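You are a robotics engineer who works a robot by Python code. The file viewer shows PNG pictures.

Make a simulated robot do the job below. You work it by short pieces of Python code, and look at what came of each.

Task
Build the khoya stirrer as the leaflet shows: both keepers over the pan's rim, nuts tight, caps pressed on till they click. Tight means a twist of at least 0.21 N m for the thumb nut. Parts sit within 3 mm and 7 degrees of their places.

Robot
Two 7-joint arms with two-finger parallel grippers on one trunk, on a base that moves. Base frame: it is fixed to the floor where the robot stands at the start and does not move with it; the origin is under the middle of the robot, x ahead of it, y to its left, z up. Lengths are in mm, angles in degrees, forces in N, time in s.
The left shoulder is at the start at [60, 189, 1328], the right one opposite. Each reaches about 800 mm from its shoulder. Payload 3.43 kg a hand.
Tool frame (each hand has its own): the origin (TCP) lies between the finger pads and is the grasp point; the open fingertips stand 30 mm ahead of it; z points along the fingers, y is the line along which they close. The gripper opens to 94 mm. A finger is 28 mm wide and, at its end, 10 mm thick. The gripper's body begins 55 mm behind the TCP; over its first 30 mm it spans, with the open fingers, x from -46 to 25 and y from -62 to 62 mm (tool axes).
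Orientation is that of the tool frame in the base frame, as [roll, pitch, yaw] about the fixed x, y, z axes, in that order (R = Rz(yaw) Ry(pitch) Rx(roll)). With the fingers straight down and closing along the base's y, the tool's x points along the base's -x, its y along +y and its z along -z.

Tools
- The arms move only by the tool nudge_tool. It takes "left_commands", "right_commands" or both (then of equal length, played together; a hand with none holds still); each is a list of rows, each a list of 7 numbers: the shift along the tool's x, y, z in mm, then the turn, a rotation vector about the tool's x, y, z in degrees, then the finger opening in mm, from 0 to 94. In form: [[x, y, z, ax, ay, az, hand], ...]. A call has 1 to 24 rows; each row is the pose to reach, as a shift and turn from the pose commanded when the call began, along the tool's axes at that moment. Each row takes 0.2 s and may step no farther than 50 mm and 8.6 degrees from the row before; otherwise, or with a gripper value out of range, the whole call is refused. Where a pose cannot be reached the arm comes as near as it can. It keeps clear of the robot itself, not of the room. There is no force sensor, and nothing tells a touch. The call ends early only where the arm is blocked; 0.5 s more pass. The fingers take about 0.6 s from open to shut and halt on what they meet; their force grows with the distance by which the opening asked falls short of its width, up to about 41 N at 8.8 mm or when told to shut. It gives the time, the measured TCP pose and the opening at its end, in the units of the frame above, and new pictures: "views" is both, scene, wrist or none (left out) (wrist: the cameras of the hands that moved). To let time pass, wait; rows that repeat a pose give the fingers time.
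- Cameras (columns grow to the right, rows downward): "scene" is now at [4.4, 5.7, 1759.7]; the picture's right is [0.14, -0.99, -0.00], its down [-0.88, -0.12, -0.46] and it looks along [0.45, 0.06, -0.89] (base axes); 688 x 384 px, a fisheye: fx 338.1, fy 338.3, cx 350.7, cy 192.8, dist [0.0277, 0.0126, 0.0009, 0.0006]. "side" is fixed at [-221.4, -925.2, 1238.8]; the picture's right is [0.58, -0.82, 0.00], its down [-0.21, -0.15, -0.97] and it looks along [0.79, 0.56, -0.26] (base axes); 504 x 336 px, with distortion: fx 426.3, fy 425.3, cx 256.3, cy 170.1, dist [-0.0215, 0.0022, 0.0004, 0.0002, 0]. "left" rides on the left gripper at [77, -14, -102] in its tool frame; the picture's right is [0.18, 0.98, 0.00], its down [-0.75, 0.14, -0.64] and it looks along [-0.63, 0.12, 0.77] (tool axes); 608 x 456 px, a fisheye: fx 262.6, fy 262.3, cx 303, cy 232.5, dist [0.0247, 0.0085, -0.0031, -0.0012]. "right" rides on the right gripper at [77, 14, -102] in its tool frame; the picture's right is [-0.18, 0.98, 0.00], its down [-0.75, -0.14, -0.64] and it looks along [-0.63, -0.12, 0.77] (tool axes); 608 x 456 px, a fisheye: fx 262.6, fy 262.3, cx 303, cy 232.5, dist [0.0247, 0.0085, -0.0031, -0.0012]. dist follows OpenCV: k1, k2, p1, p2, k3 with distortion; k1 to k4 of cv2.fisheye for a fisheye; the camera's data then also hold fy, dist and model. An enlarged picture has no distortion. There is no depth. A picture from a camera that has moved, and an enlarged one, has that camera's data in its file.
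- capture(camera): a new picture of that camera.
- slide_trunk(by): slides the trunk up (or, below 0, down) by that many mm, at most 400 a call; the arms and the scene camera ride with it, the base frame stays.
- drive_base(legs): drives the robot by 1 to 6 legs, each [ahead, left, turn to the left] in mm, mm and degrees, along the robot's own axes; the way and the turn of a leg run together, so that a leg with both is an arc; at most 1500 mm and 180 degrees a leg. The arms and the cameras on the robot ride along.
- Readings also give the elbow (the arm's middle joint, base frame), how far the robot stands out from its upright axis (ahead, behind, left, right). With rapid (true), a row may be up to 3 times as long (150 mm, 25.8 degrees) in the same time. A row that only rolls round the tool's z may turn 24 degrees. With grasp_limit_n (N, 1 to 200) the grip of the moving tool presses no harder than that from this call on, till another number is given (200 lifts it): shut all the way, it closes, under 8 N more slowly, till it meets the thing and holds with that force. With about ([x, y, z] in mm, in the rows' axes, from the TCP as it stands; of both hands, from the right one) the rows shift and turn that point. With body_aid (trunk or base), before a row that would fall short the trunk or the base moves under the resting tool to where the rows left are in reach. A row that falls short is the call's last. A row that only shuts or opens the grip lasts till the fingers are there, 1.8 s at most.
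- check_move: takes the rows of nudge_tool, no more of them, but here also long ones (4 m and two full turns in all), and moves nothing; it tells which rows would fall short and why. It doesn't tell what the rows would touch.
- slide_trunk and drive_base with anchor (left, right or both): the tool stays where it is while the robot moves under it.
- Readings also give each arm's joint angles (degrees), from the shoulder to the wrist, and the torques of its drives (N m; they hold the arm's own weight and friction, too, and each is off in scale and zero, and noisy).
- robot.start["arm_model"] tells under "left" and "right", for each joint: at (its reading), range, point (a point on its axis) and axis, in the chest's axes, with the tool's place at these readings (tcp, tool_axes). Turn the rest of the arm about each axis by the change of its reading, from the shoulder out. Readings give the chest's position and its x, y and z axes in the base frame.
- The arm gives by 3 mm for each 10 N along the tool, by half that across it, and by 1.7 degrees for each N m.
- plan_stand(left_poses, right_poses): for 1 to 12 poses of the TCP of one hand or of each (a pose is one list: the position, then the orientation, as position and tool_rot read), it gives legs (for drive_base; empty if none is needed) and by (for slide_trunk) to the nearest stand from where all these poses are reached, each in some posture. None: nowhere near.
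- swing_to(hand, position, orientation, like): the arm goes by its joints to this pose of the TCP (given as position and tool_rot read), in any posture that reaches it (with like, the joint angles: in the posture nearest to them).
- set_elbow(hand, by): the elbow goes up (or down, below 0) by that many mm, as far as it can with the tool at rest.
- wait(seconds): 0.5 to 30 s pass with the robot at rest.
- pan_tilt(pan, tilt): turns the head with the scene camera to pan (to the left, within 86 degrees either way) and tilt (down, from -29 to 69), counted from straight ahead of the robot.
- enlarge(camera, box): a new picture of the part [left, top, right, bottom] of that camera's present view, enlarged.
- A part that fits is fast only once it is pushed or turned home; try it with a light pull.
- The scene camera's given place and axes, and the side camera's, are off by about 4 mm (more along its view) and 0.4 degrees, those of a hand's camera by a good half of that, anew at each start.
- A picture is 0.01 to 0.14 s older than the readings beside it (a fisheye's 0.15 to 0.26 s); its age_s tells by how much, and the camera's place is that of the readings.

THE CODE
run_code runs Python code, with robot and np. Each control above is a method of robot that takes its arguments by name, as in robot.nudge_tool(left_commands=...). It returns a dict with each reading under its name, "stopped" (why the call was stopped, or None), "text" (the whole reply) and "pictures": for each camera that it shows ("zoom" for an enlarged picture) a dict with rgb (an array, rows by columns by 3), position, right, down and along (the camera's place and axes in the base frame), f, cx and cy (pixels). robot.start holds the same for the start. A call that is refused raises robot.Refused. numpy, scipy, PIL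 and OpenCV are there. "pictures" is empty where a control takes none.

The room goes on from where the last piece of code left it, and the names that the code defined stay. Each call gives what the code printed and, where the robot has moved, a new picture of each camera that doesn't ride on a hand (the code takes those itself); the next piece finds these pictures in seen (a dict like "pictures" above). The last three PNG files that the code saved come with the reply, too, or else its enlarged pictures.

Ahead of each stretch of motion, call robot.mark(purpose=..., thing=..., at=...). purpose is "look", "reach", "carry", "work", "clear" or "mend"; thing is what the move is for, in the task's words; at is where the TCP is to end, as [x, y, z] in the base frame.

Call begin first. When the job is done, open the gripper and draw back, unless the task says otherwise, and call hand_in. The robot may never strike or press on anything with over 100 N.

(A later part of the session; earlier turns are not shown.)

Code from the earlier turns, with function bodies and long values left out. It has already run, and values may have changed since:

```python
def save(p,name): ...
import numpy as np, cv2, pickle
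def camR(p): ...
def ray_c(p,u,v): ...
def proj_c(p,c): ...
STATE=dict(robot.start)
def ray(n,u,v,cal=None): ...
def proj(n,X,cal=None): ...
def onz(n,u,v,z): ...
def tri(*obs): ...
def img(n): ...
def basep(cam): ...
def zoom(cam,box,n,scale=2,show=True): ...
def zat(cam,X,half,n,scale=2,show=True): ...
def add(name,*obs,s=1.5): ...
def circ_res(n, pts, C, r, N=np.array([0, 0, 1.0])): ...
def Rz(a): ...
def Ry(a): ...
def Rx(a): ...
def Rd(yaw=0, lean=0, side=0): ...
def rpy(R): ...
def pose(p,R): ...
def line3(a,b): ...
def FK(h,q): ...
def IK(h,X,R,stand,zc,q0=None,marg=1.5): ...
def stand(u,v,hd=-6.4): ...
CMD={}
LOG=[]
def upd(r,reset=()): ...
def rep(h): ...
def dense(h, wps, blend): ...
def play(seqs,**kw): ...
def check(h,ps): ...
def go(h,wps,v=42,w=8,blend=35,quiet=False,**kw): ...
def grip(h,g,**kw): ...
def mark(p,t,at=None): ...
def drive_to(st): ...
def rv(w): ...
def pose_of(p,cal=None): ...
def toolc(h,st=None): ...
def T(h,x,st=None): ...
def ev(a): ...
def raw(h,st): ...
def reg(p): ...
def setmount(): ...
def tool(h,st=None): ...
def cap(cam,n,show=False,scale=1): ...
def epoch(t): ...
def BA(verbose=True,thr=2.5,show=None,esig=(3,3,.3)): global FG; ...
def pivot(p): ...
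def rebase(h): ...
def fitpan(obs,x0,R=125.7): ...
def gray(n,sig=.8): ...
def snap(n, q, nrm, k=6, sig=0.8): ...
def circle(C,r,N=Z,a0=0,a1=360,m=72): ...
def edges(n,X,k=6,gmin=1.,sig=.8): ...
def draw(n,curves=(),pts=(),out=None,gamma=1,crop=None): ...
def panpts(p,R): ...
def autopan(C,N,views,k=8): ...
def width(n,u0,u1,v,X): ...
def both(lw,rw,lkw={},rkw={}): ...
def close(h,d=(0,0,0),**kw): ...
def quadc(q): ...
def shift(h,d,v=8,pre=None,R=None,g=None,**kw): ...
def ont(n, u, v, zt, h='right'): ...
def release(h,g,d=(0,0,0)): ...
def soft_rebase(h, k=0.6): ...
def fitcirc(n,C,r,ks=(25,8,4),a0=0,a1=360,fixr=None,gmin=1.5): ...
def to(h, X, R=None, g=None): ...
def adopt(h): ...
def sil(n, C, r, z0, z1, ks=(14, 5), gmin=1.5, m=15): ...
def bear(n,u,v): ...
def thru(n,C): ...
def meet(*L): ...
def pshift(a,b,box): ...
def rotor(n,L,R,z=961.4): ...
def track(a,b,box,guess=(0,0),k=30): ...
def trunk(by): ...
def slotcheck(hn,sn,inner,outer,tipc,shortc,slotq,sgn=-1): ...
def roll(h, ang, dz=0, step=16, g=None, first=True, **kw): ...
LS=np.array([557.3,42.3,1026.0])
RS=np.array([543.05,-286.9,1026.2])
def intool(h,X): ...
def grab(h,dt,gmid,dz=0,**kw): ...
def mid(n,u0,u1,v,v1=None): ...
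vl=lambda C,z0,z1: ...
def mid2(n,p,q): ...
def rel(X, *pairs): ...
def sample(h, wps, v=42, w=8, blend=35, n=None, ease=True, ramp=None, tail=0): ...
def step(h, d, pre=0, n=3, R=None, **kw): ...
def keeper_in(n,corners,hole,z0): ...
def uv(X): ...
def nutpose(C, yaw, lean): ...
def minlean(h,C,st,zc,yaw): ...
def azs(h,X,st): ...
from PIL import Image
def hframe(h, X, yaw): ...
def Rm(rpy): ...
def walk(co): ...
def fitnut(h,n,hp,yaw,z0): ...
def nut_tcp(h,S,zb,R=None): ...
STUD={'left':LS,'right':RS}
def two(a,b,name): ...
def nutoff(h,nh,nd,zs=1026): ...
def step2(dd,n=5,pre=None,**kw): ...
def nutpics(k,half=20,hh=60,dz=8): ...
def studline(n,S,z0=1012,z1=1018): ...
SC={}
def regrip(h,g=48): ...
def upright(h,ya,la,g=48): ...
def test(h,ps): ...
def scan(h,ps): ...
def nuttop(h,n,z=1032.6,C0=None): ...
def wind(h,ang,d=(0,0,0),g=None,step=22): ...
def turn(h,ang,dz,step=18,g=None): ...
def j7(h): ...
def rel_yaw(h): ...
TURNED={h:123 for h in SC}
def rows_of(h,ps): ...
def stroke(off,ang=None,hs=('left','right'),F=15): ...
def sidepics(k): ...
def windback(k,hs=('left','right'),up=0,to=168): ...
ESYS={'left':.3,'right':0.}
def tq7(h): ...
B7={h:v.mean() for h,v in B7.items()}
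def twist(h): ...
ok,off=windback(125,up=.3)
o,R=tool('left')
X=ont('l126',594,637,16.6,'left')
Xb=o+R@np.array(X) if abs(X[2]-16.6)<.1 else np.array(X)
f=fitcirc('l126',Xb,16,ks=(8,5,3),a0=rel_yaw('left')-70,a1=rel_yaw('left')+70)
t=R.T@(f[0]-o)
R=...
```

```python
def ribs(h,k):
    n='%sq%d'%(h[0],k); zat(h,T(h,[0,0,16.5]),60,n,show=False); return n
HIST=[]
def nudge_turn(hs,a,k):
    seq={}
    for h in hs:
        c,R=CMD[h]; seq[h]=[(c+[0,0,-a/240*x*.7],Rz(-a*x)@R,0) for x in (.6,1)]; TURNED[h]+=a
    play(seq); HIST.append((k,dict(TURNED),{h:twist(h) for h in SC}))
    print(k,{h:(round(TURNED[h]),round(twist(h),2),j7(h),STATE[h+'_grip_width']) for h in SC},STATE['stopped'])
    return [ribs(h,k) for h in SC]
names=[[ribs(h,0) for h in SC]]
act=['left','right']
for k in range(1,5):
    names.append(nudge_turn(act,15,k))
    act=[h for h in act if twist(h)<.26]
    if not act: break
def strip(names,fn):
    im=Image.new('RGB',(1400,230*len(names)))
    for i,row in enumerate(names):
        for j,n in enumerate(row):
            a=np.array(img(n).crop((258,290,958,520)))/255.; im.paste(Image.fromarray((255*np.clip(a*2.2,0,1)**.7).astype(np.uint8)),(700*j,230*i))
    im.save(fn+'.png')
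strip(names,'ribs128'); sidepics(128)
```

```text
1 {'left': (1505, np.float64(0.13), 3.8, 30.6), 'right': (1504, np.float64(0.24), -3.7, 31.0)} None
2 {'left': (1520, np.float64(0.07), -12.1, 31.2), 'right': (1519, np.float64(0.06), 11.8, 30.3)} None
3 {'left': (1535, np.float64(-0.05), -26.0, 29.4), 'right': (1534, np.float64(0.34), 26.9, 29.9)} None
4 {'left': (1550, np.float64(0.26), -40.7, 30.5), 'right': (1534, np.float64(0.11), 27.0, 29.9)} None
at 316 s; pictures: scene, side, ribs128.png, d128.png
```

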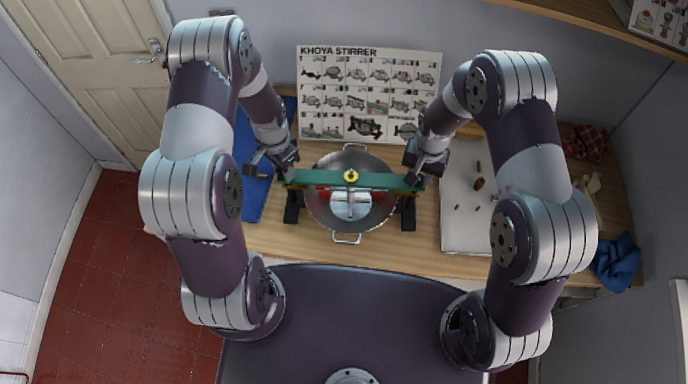

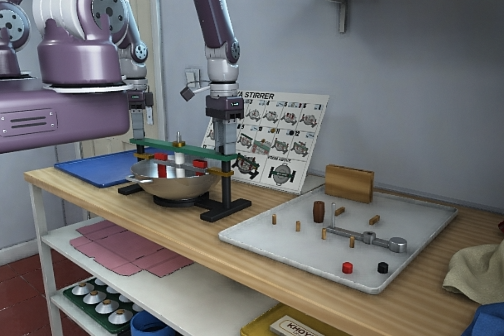

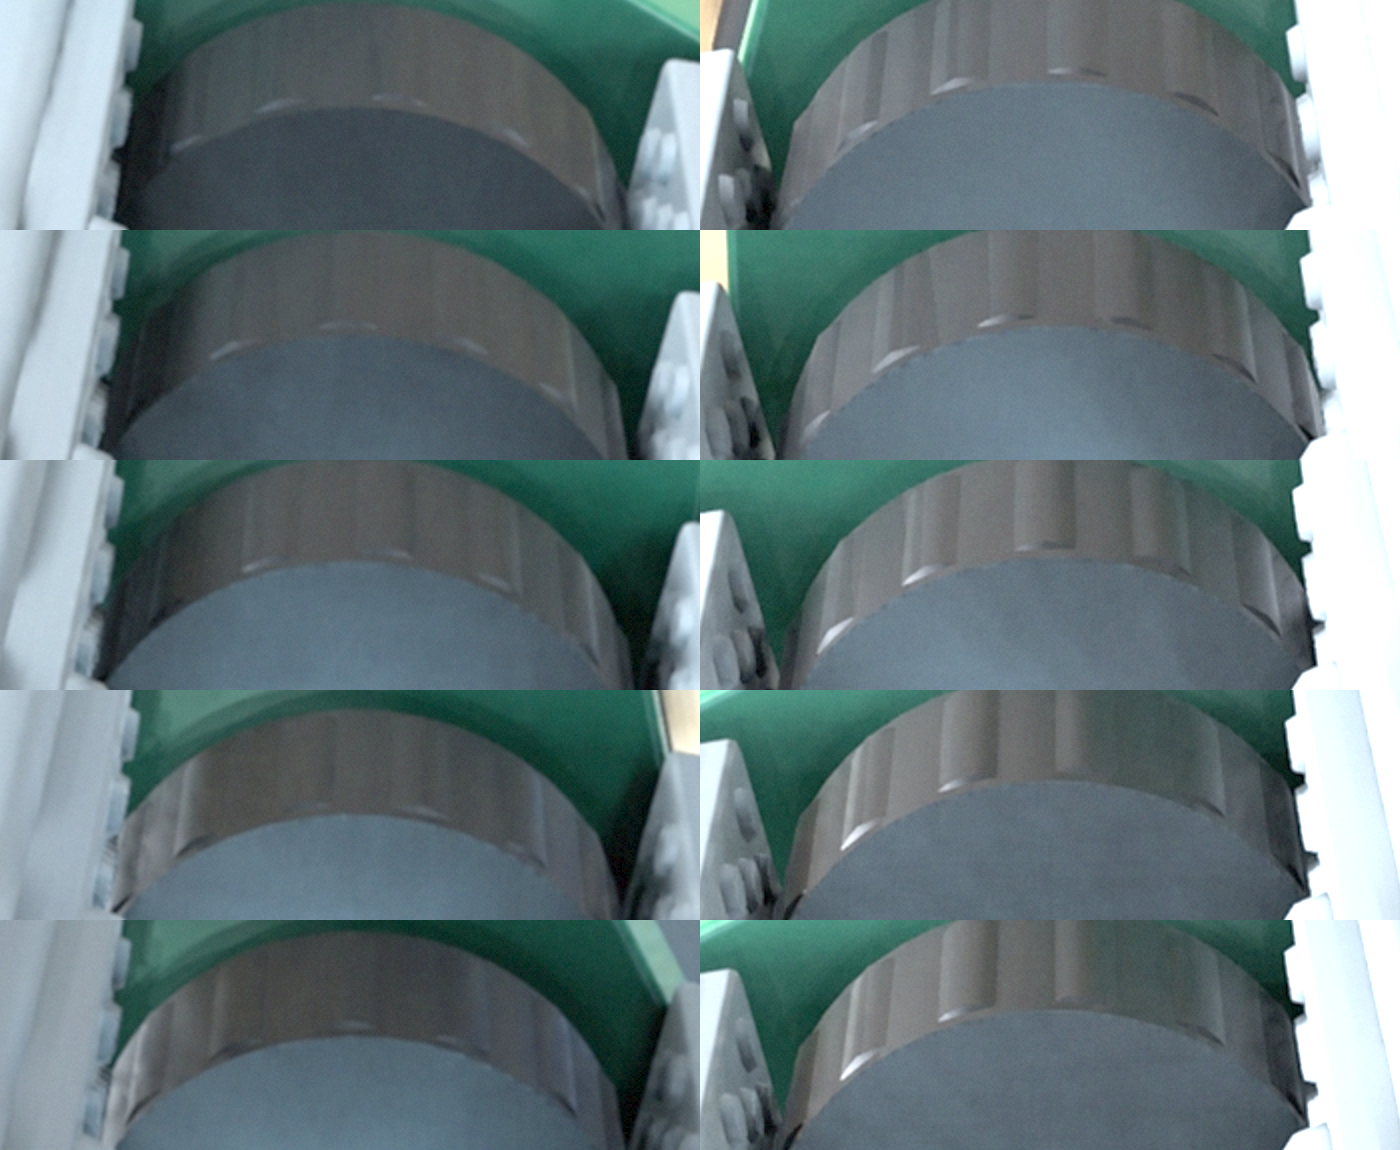

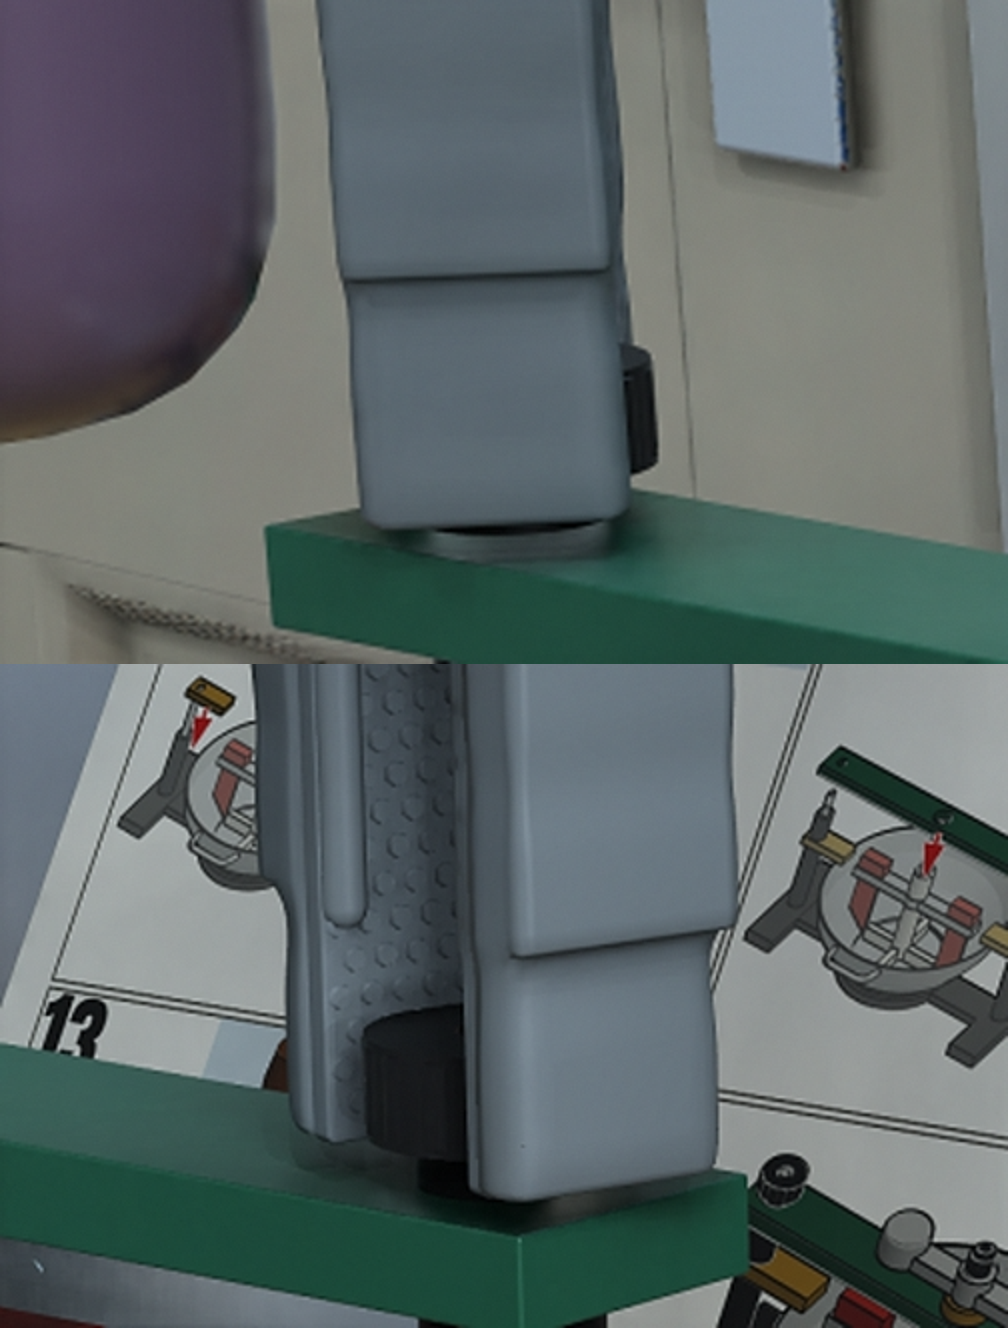

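```python
def nudge_turn(hs,a,k,F=None):
    seq={}
    for h in hs:
        c,R=CMD[h]; seq[h]=([(c,R,0)] if F else [])+[(c,Rz(-a*x)@R,0) for x in (.6,1)]; TURNED[h]+=a
    play(seq,**({'grasp_limit_n':F} if F else {})); HIST.append((k,dict(TURNED),{h:twist(h) for h in SC}))
    print(k,{h:(round(TURNED[h]),round(float(twist(h)),2),j7(h),STATE[h+'_grip_width']) for h in SC},STATE['stopped'])
    return [ribs(h,k) for h in SC]
names=[names[-1]]; act=['left','right']
for k in range(5,9):
    names.append(nudge_turn(act,6,k,F=28 if k==5 else None))
    act=[h for h in act if twist(h)<.38]
    if not act: break
strip(names,'ribs129'); sidepics(129)
```

```text
5 {'left': (1556, 0.29, -46.2, 30.6), 'right': (1540, 0.37, 32.1, 30.0)} None
6 {'left': (1562, 0.22, -52.0, 30.7), 'right': (1546, 0.38, 38.9, 30.8)} None
7 {'left': (1568, 0.2, -57.7, 30.7), 'right': (1546, 0.14, 39.2, 30.8)} None
8 {'left': (1574, 0.1, -65.2, 30.4), 'right': (1546, 0.12, 39.4, 30.8)} None
at 319 s; pictures: scene, side, ribs129.png, d129.png
```

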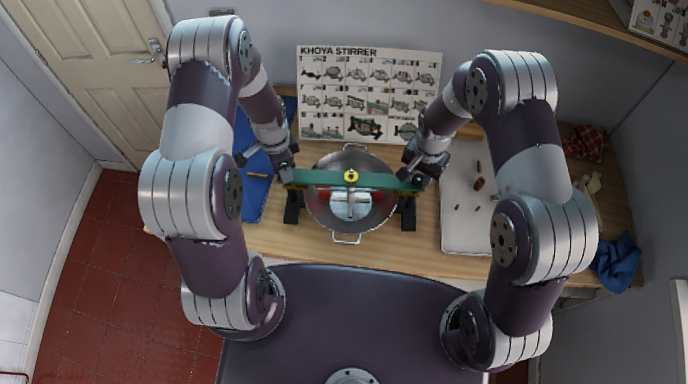

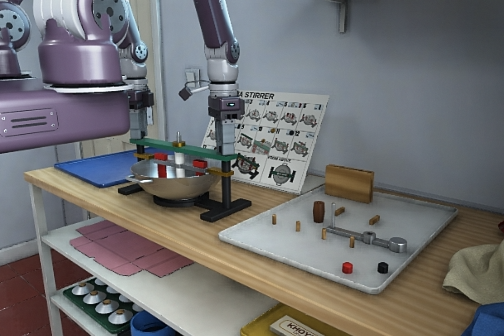

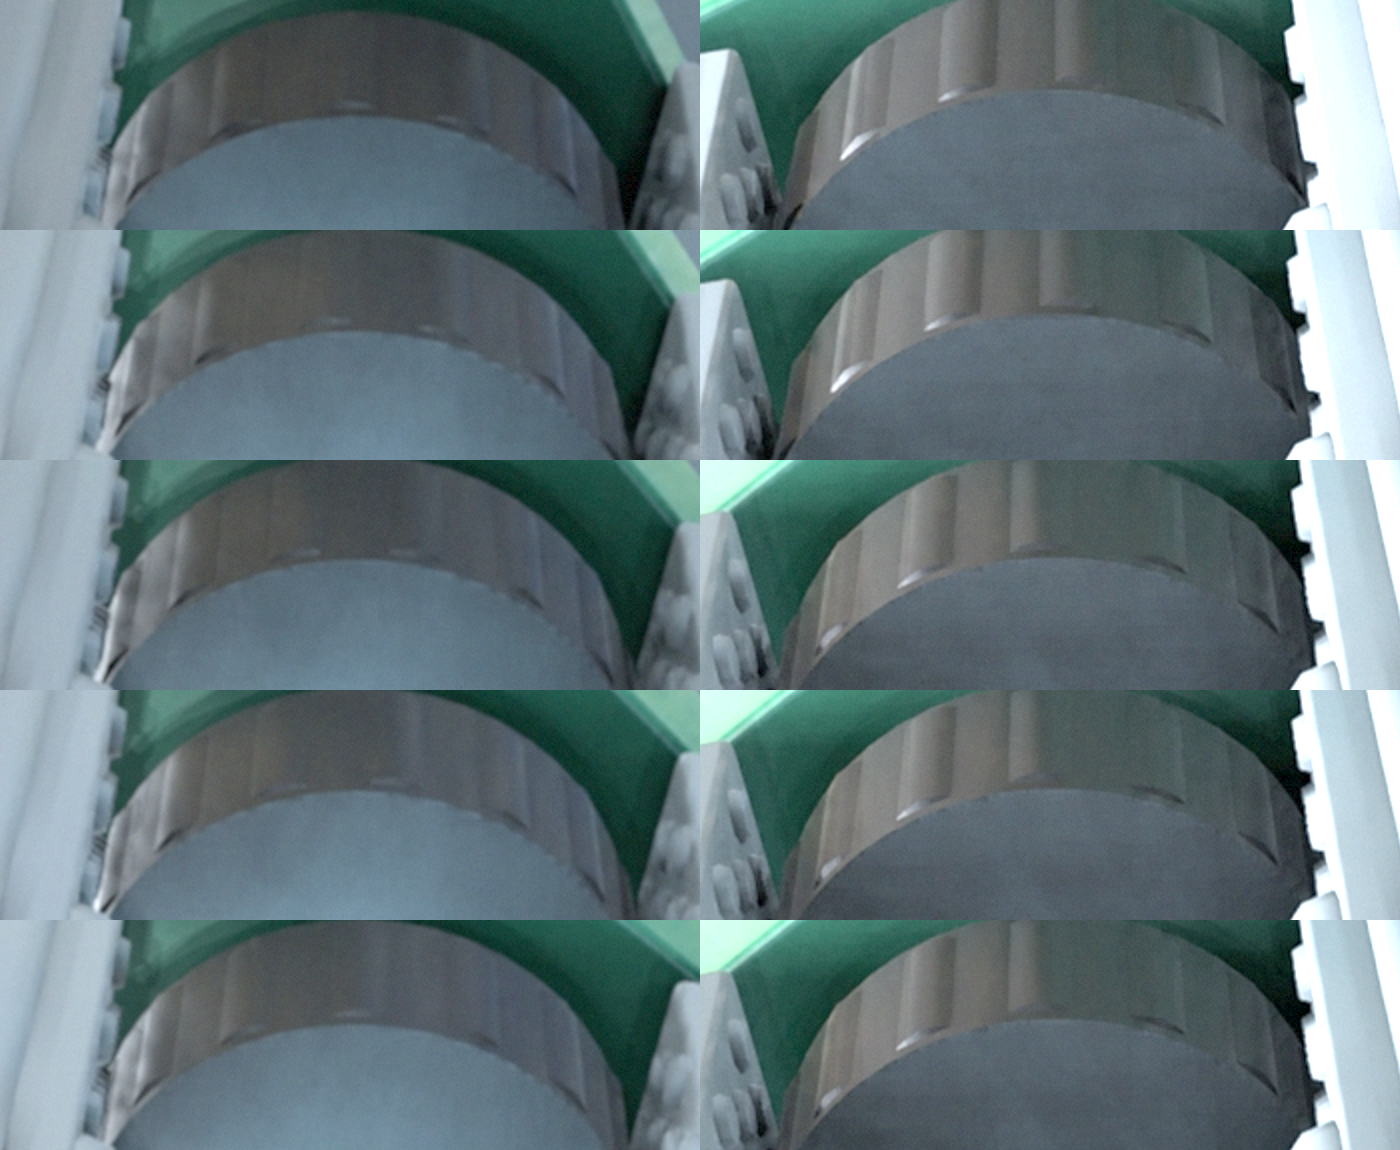

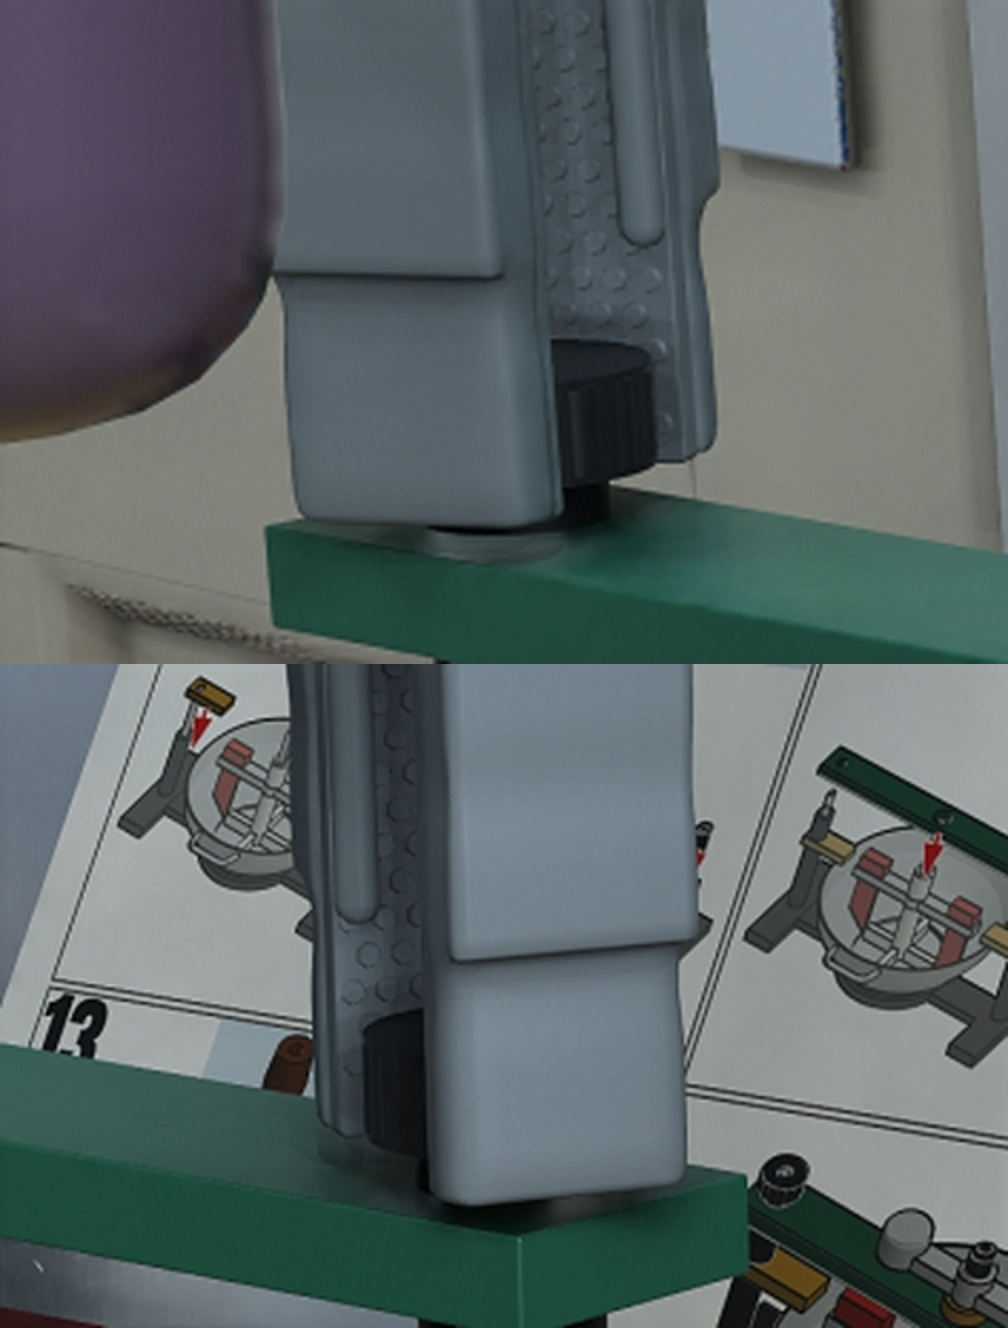

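```python
zat('side',[571,-630,890],55,'d130')
zat('scene',[571,-620,885],40,'c130')
zoom('side',[225,145,305,198],'leaf130')
```

```text
at 319 s; pictures: d130.png, c130.png, leaf130.png
```

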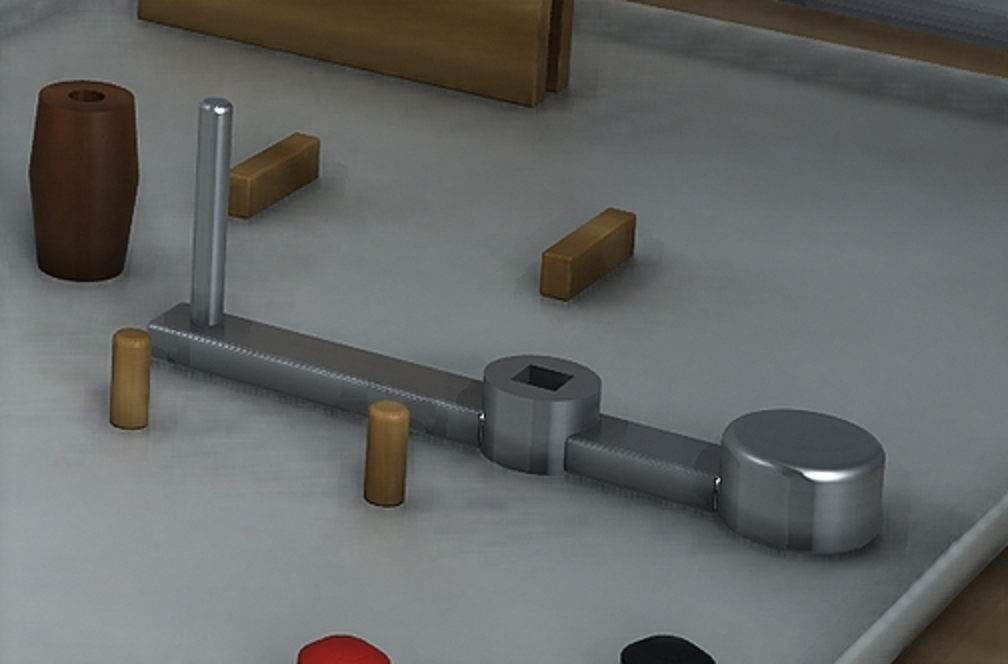

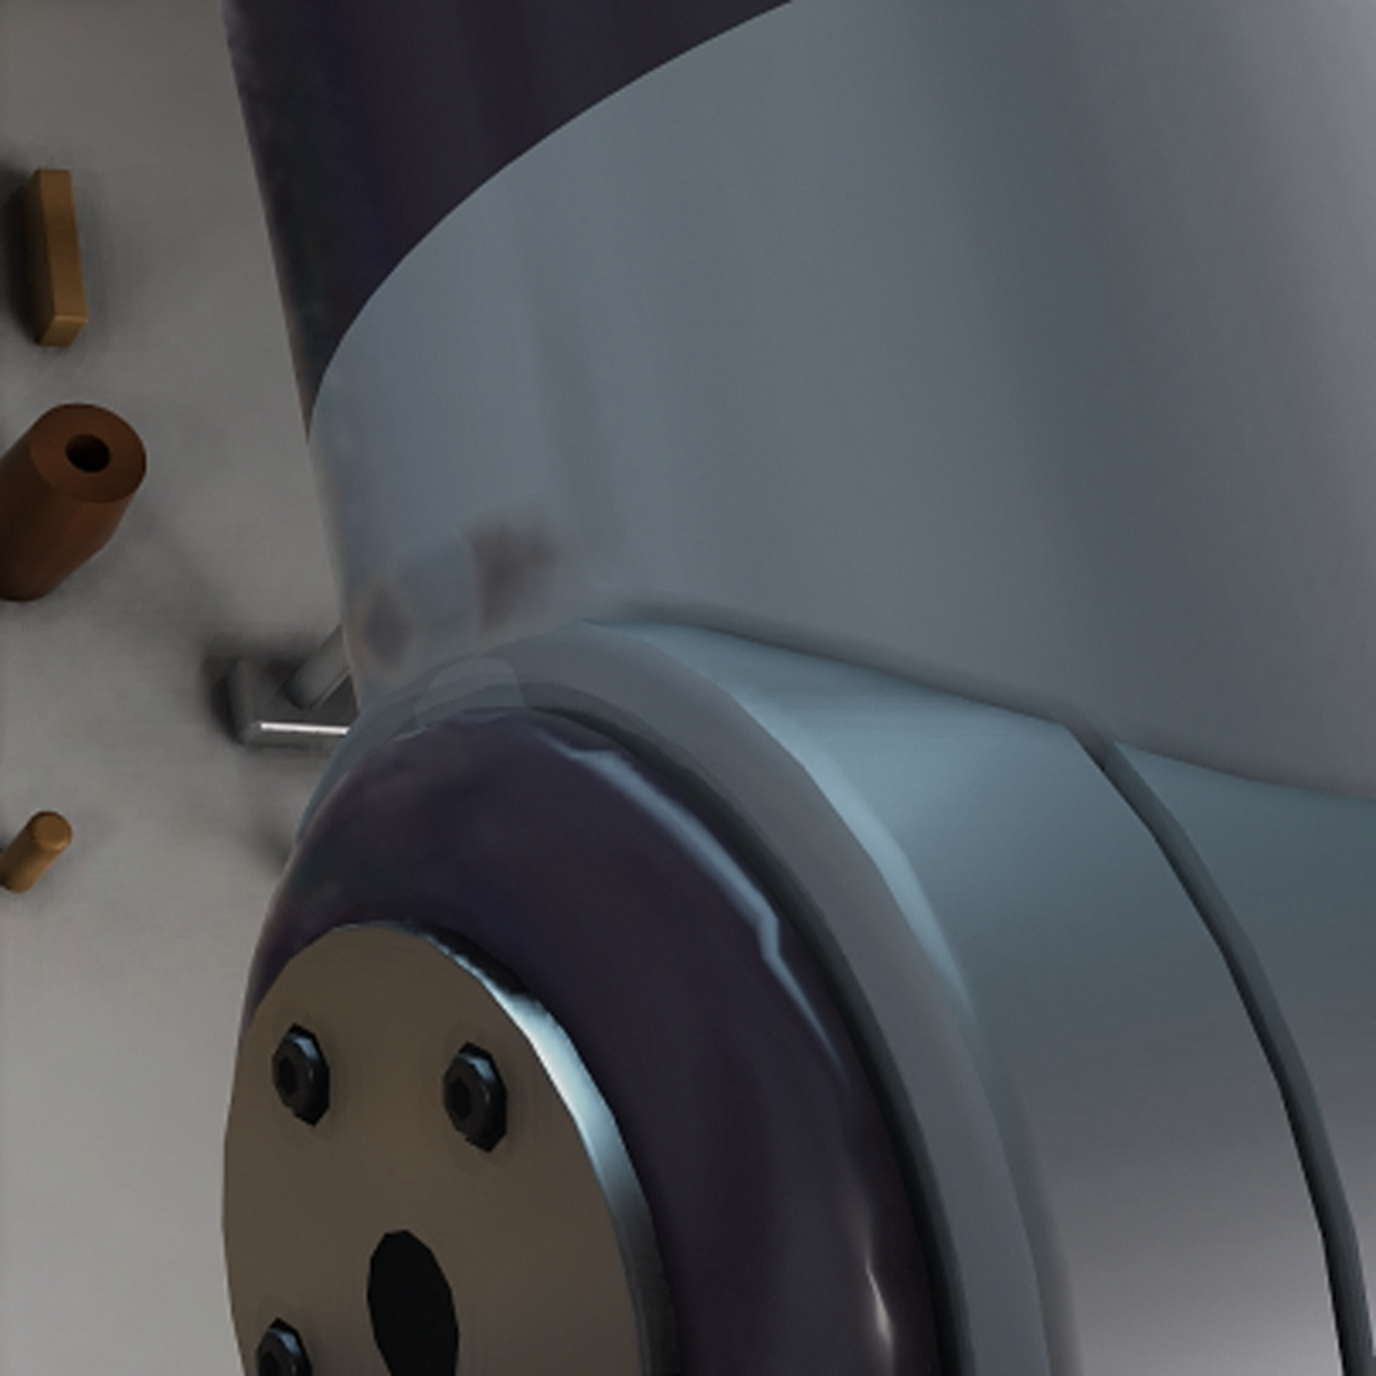

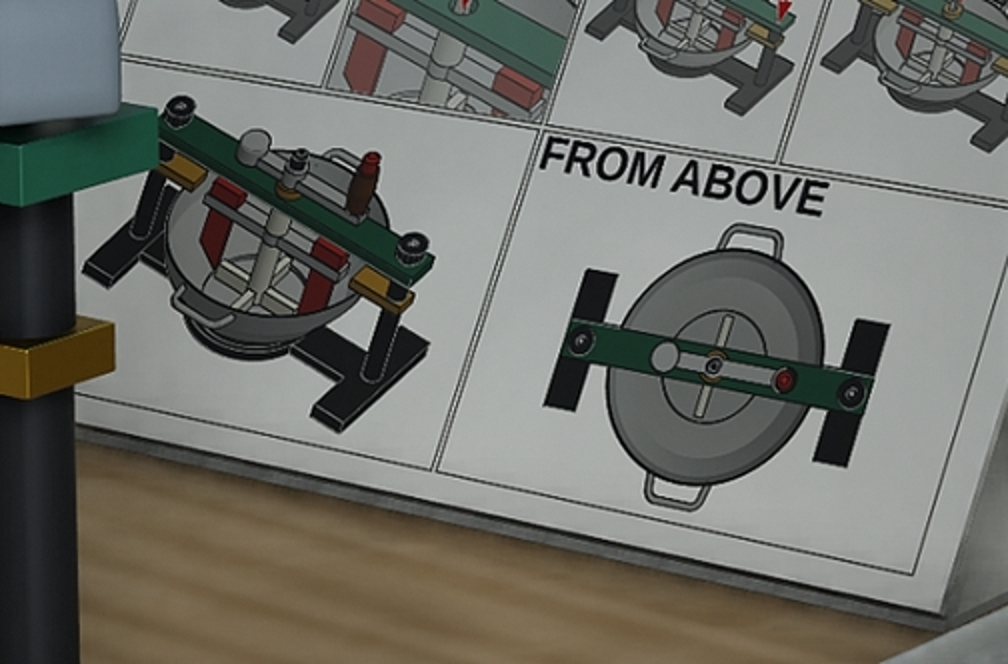

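```python
CH=onz('d130',543,378,881.3); CP=onz('d130',215.5,103,929.2); CW=onz('d130',803,438,882.5)
print(CH,CP,CW,np.degrees(np.arctan2(*(CP-CW)[1::-1])))
CH=np.array([570.2,-639.8,881.3]); CAZ=87.6
mark('clear','thumb nuts',CMD['right'][0]+[0,0,45])
play({h:[(CMD[h][0],CMD[h][1],44)] for h in SC},grasp_limit_n=200)
for h in SC: soft_rebase(h,.5)
cl,R1=CMD['left']; cr,R2=CMD['right']
XG=np.r_[CH[:2],898.5]; RG=Rd(CAZ-180)
wr=[(cr+[0,0,50],R2,44),(np.array([562,-430,1075]),Rd(-62),42),(XG+[0,0,110],RG,40),(XG+[0,0,3],RG,40)]
pr=sample('right',wr,v=44,tail=1,blend=40)
wl=[(cl+[0,0,32],R1,44),(np.array([557,48,1100.]),Rd(-22),44)]
pl=sample('left',wl,v=25,tail=1,blend=12); print(len(pl),len(pr))
pl+=[pl[-1]]*(len(pr)-len(pl))
r=robot.check_move(left_commands=rows_of('left',pl),right_commands=rows_of('right',pr)); print(r['text'])
print(np.round([p[0] for p in pr]))
if 'every row' in r['text']:
    mark('reach','crank',XG)
    play({'left':pl,'right':pr}); rep('left'); rep('right')
    cap('right','r131f'); zat('right',CH,130,'r131')
    cap('left','l131f'); zat('left',[551,-122,1030],45,'l131')
    zat('side',[571,-630,890],55,'d131')
```

```text
[ 570.8  -640.68  881.3 ] [ 573.86 -555.97  929.2 ] [ 569.44 -699.86  882.5 ] 88.24054942279135
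12 17
every row is in reach
[[ 542. -285. 1052.]
 [ 543. -288. 1080.]
 [ 547. -318. 1088.]
 [ 552. -356. 1083.]
 [ 557. -393. 1079.]
 [ 561. -431. 1073.]
 [ 564. -472. 1062.]
 [ 565. -514. 1048.]
 [ 567. -555. 1035.]
 [ 568. -596. 1022.]
 [ 570. -632. 1000.]
 [ 570. -640.  958.]
 [ 570. -640.  927.]
 [ 570. -640.  910.]
 [ 570. -640.  903.]
 [ 570. -640.  902.]
 [ 570. -640.  902.]]
left t=324.5 pos [ 557.89   46.37 1100.07] rot [-179.9, -0.1, 157.8] grip 44.2 err [ 0.89 -1.63  0.07] [-0.01  0.02 -0.23] stopped None
   q [7.7, 18.6, 29.0, 105.1, 0.0, 27.3, -23.1] tq [-0.09, -8.32, -9.37, -3.55, -0.13, 0.13, 0.1] chest [130.7, -138.6, 1298.2]
right t=324.5 pos [ 572.9  -641.39  902.16] rot [-179.8, 0.0, 87.6] grip 41.2 err [ 2.7  -1.59  0.66] [0.04 0.08 0.16] stopped None
   q [30.6, 75.4, 17.2, 48.4, 0.0, 39.0, 55.2] tq [1.18, -18.88, -8.57, -4.11, 0.01, -0.13, -0.03] chest [130.7, -138.6, 1298.2]
at 324 s; pictures: scene, side, r131.png, l131.png, d131.png
```

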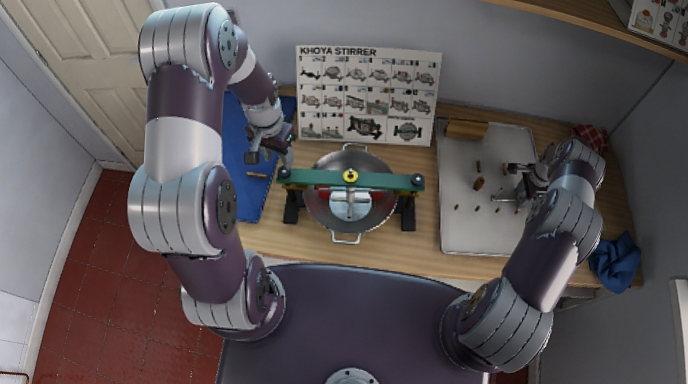

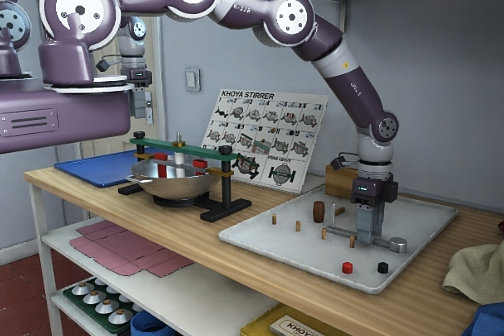

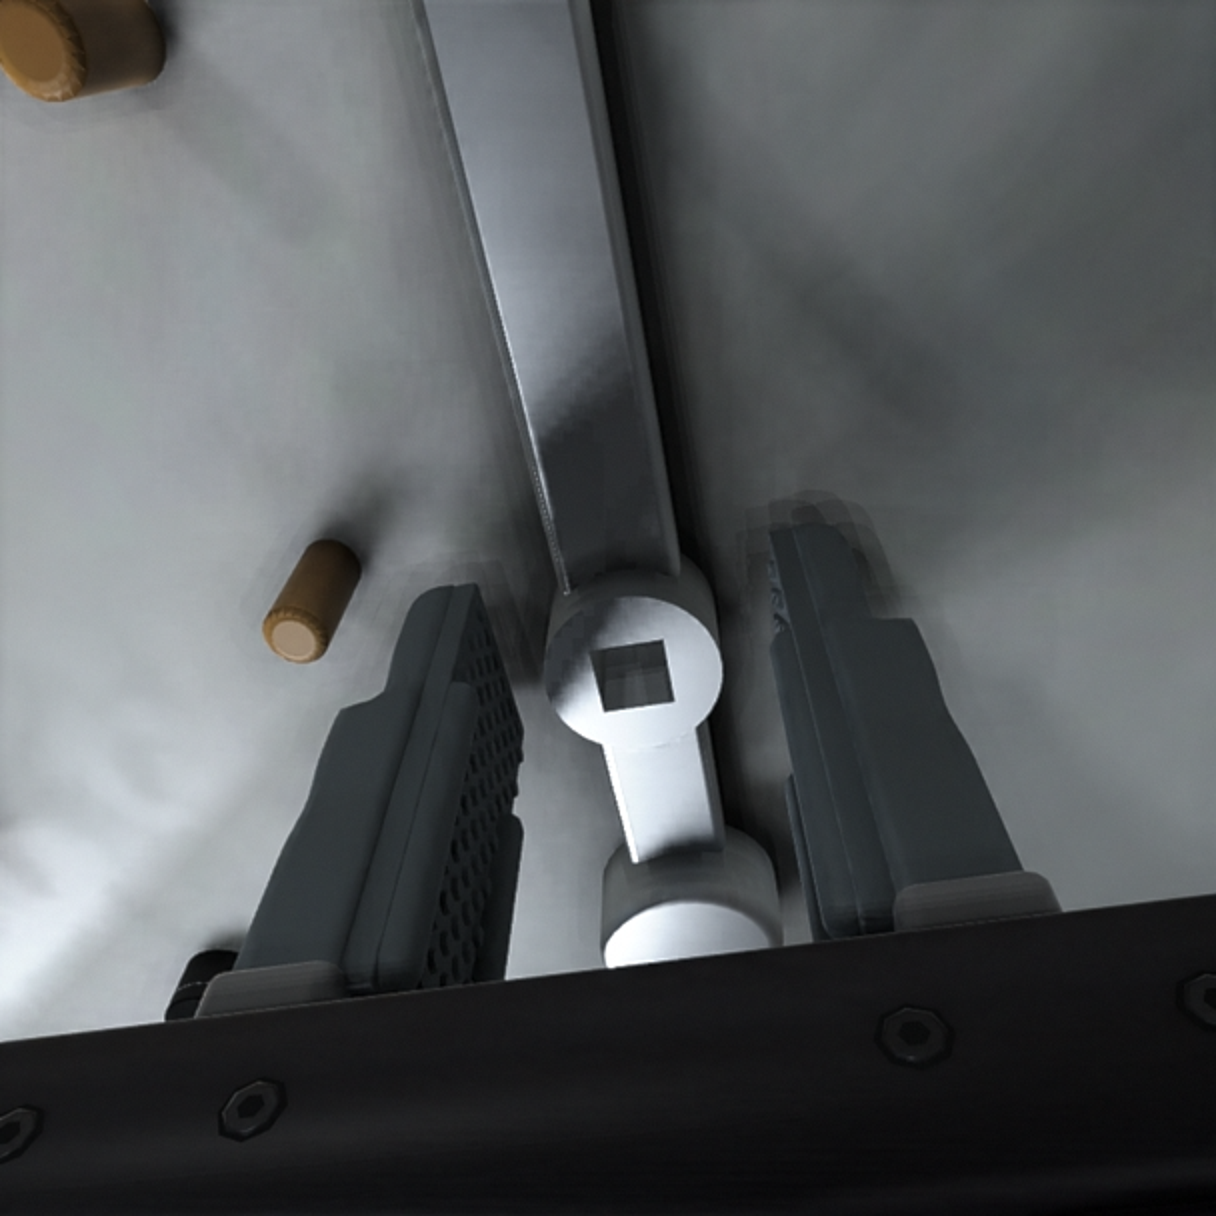

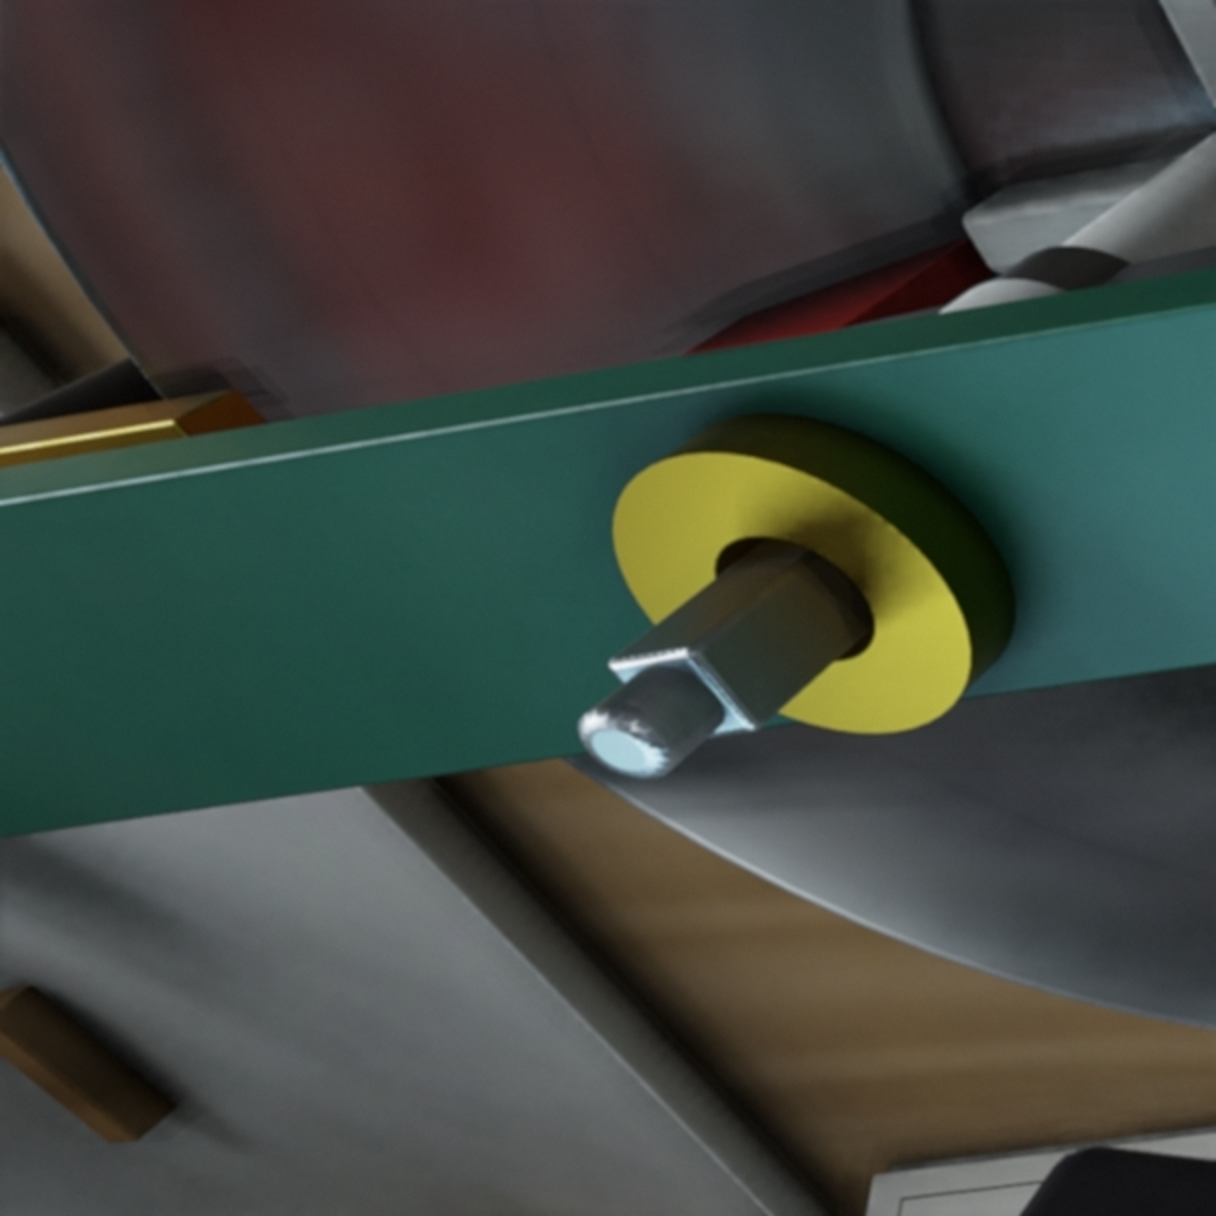

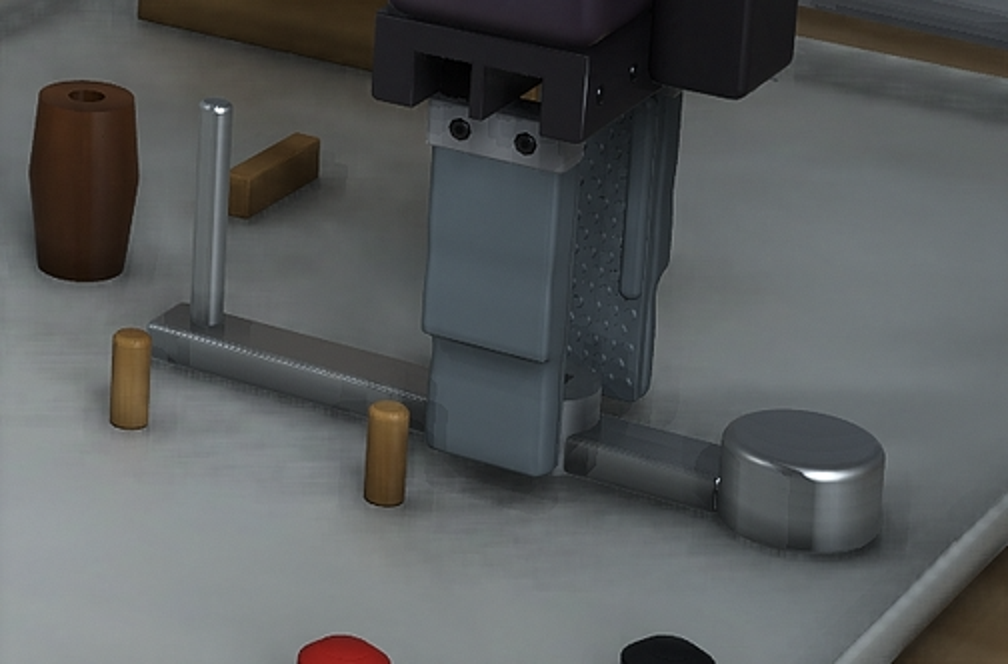

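```python
o,R=tool('right')
f=fitcirc('r131',onz('r131',634,673,881.3),13,ks=(8,5,3),a0=0,a1=360); print(f,R.T@(f[0]-o))
zat('right',f[0],40,'r132')
sq=np.array([onz('r131',u,v,881.3) for u,v in [(591,650),(664,640),(675,700),(604,712)]])
print(sq.mean(0),[np.round(np.linalg.norm(sq[i]-sq[i-1]),2) for i in range(4)],[np.round(np.degrees(np.arctan2(*(sq[i]-sq[i-1])[1::-1])),1) for i in range(4)])
for a,b in (((428,10),(570,585)),((570,10),(670,560))):
    d=onz('r131',*a,872.3)-onz('r131',*b,872.3); print(np.degrees(np.arctan2(d[1],d[0])))
# shaft's square from the left camera
s=np.array([onz('l131',u,v,1036.7) for u,v in [(609,664),(691,651),(756,728)]]); print(s,np.linalg.norm(np.diff(s,axis=0),axis=1),[np.degrees(np.arctan2(*(s[i+1]-s[i])[1::-1])) for i in range(2)])
for a,b in (((0,503),(1215,305)),((0,836),(1215,666))):
    d=onz('l131',*b,1008.3)-onz('l131',*a,1008.3); print('bridge',np.degrees(np.arctan2(d[1],d[0])))
```

```text
(array([ 571.87, -642.16,  881.3 ]), np.float64(13.075759161186319), 61, np.float64(0.17662043150669948)) [-0.83 -0.97 20.86]
[ 572.04 -642.13  881.3 ] [np.float64(10.88), np.float64(10.55), np.float64(10.39), np.float64(10.83)] [np.float64(85.8), np.float64(-3.9), np.float64(-92.7), np.float64(178.7)]
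87.43256991116802
87.96356469095562
[[ 546.78 -126.06 1036.7 ]
 [ 547.07 -117.05 1036.7 ]
 [ 556.24 -117.23 1036.7 ]] [9.02 9.18] [np.float64(88.18851721656388), np.float64(-1.1270554898572755)]
bridge 87.63357196963887
bridge 87.44657300627395
at 324 s; pictures: r132.png
```

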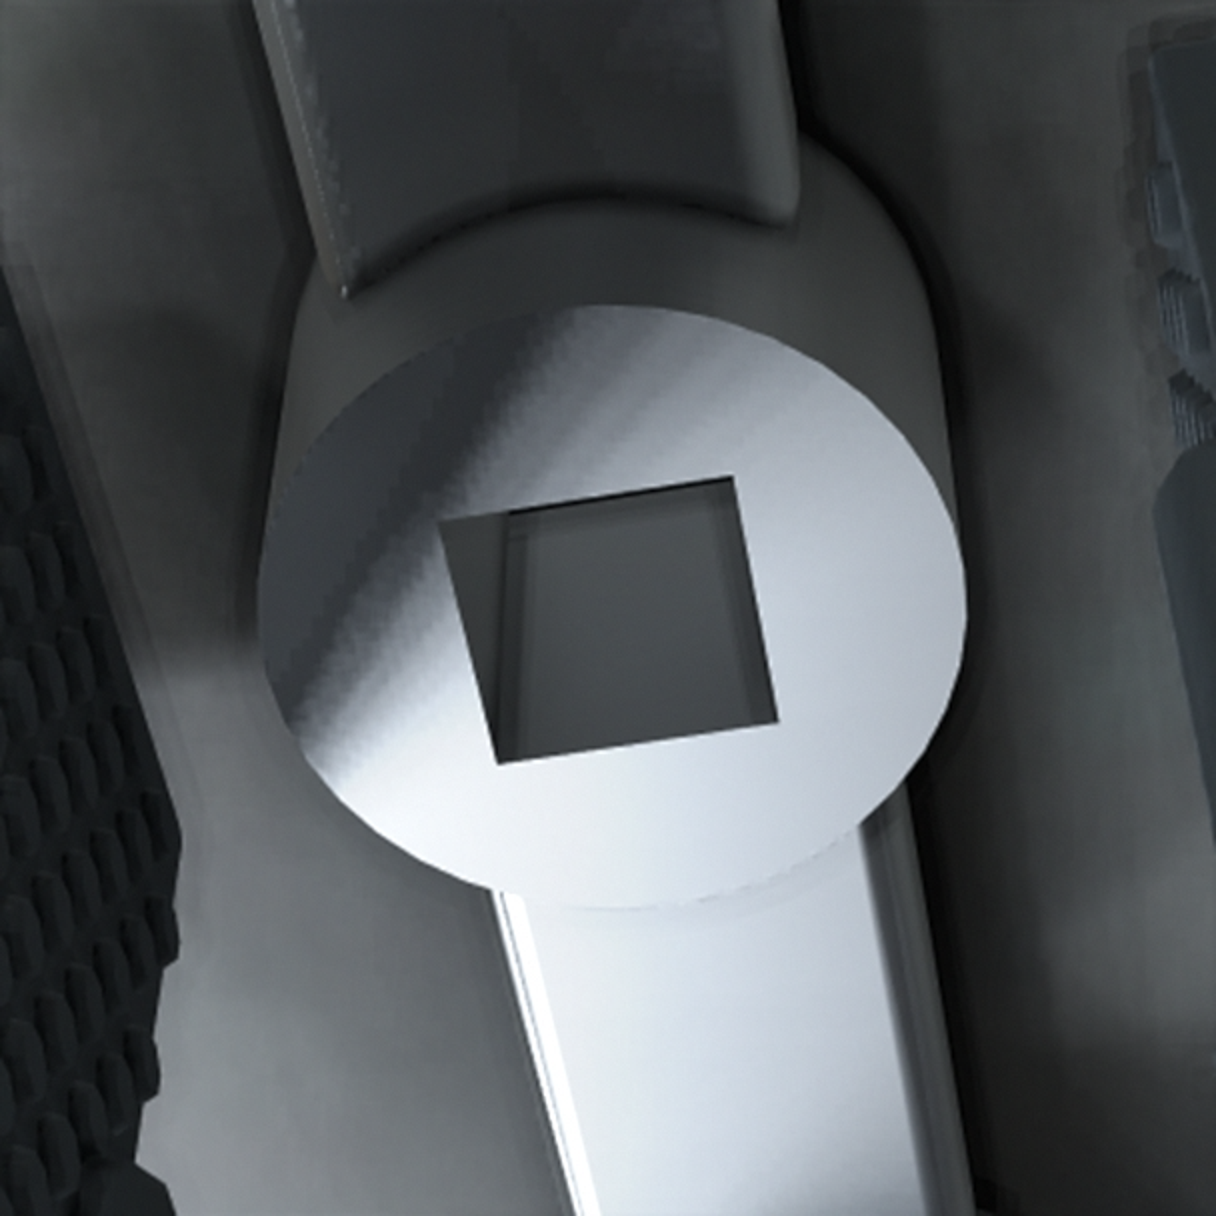

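```python
grab('right',(-.5,-.8),31,dz=-4.8)
cap('right','r133f'); o,R=tool('right'); zat('right',T('right',[0,0,15.5]),50,'r133')
f=fitcirc('r133',T('right',[0,0,15.5]),13,ks=(25,8,4),a0=0,a1=360); print(f,R.T@(f[0]-o))
zat('side',[571,-630,890],55,'d133')
```

```text
right t=325.9 pos [ 570.76 -641.    896.47] rot [179.9, -0.3, 87.7] grip 24.7 err [ 1.38 -0.74 -0.23] [ 0.19 -0.24  0.09] stopped None
   q [30.8, 76.1, 17.2, 48.0, 0.4, 38.6, 54.7] tq [1.18, -19.08, -8.79, -4.65, 0.07, -0.2, -0.09] chest [130.7, -138.8, 1298.2]
(array([ 570.79, -641.08,  880.97]), np.float64(12.949141325056313), 53, np.float64(0.3713890593216286)) [-0.13 -0.03 15.5 ]
at 326 s; pictures: scene, side, r133.png, d133.png
```

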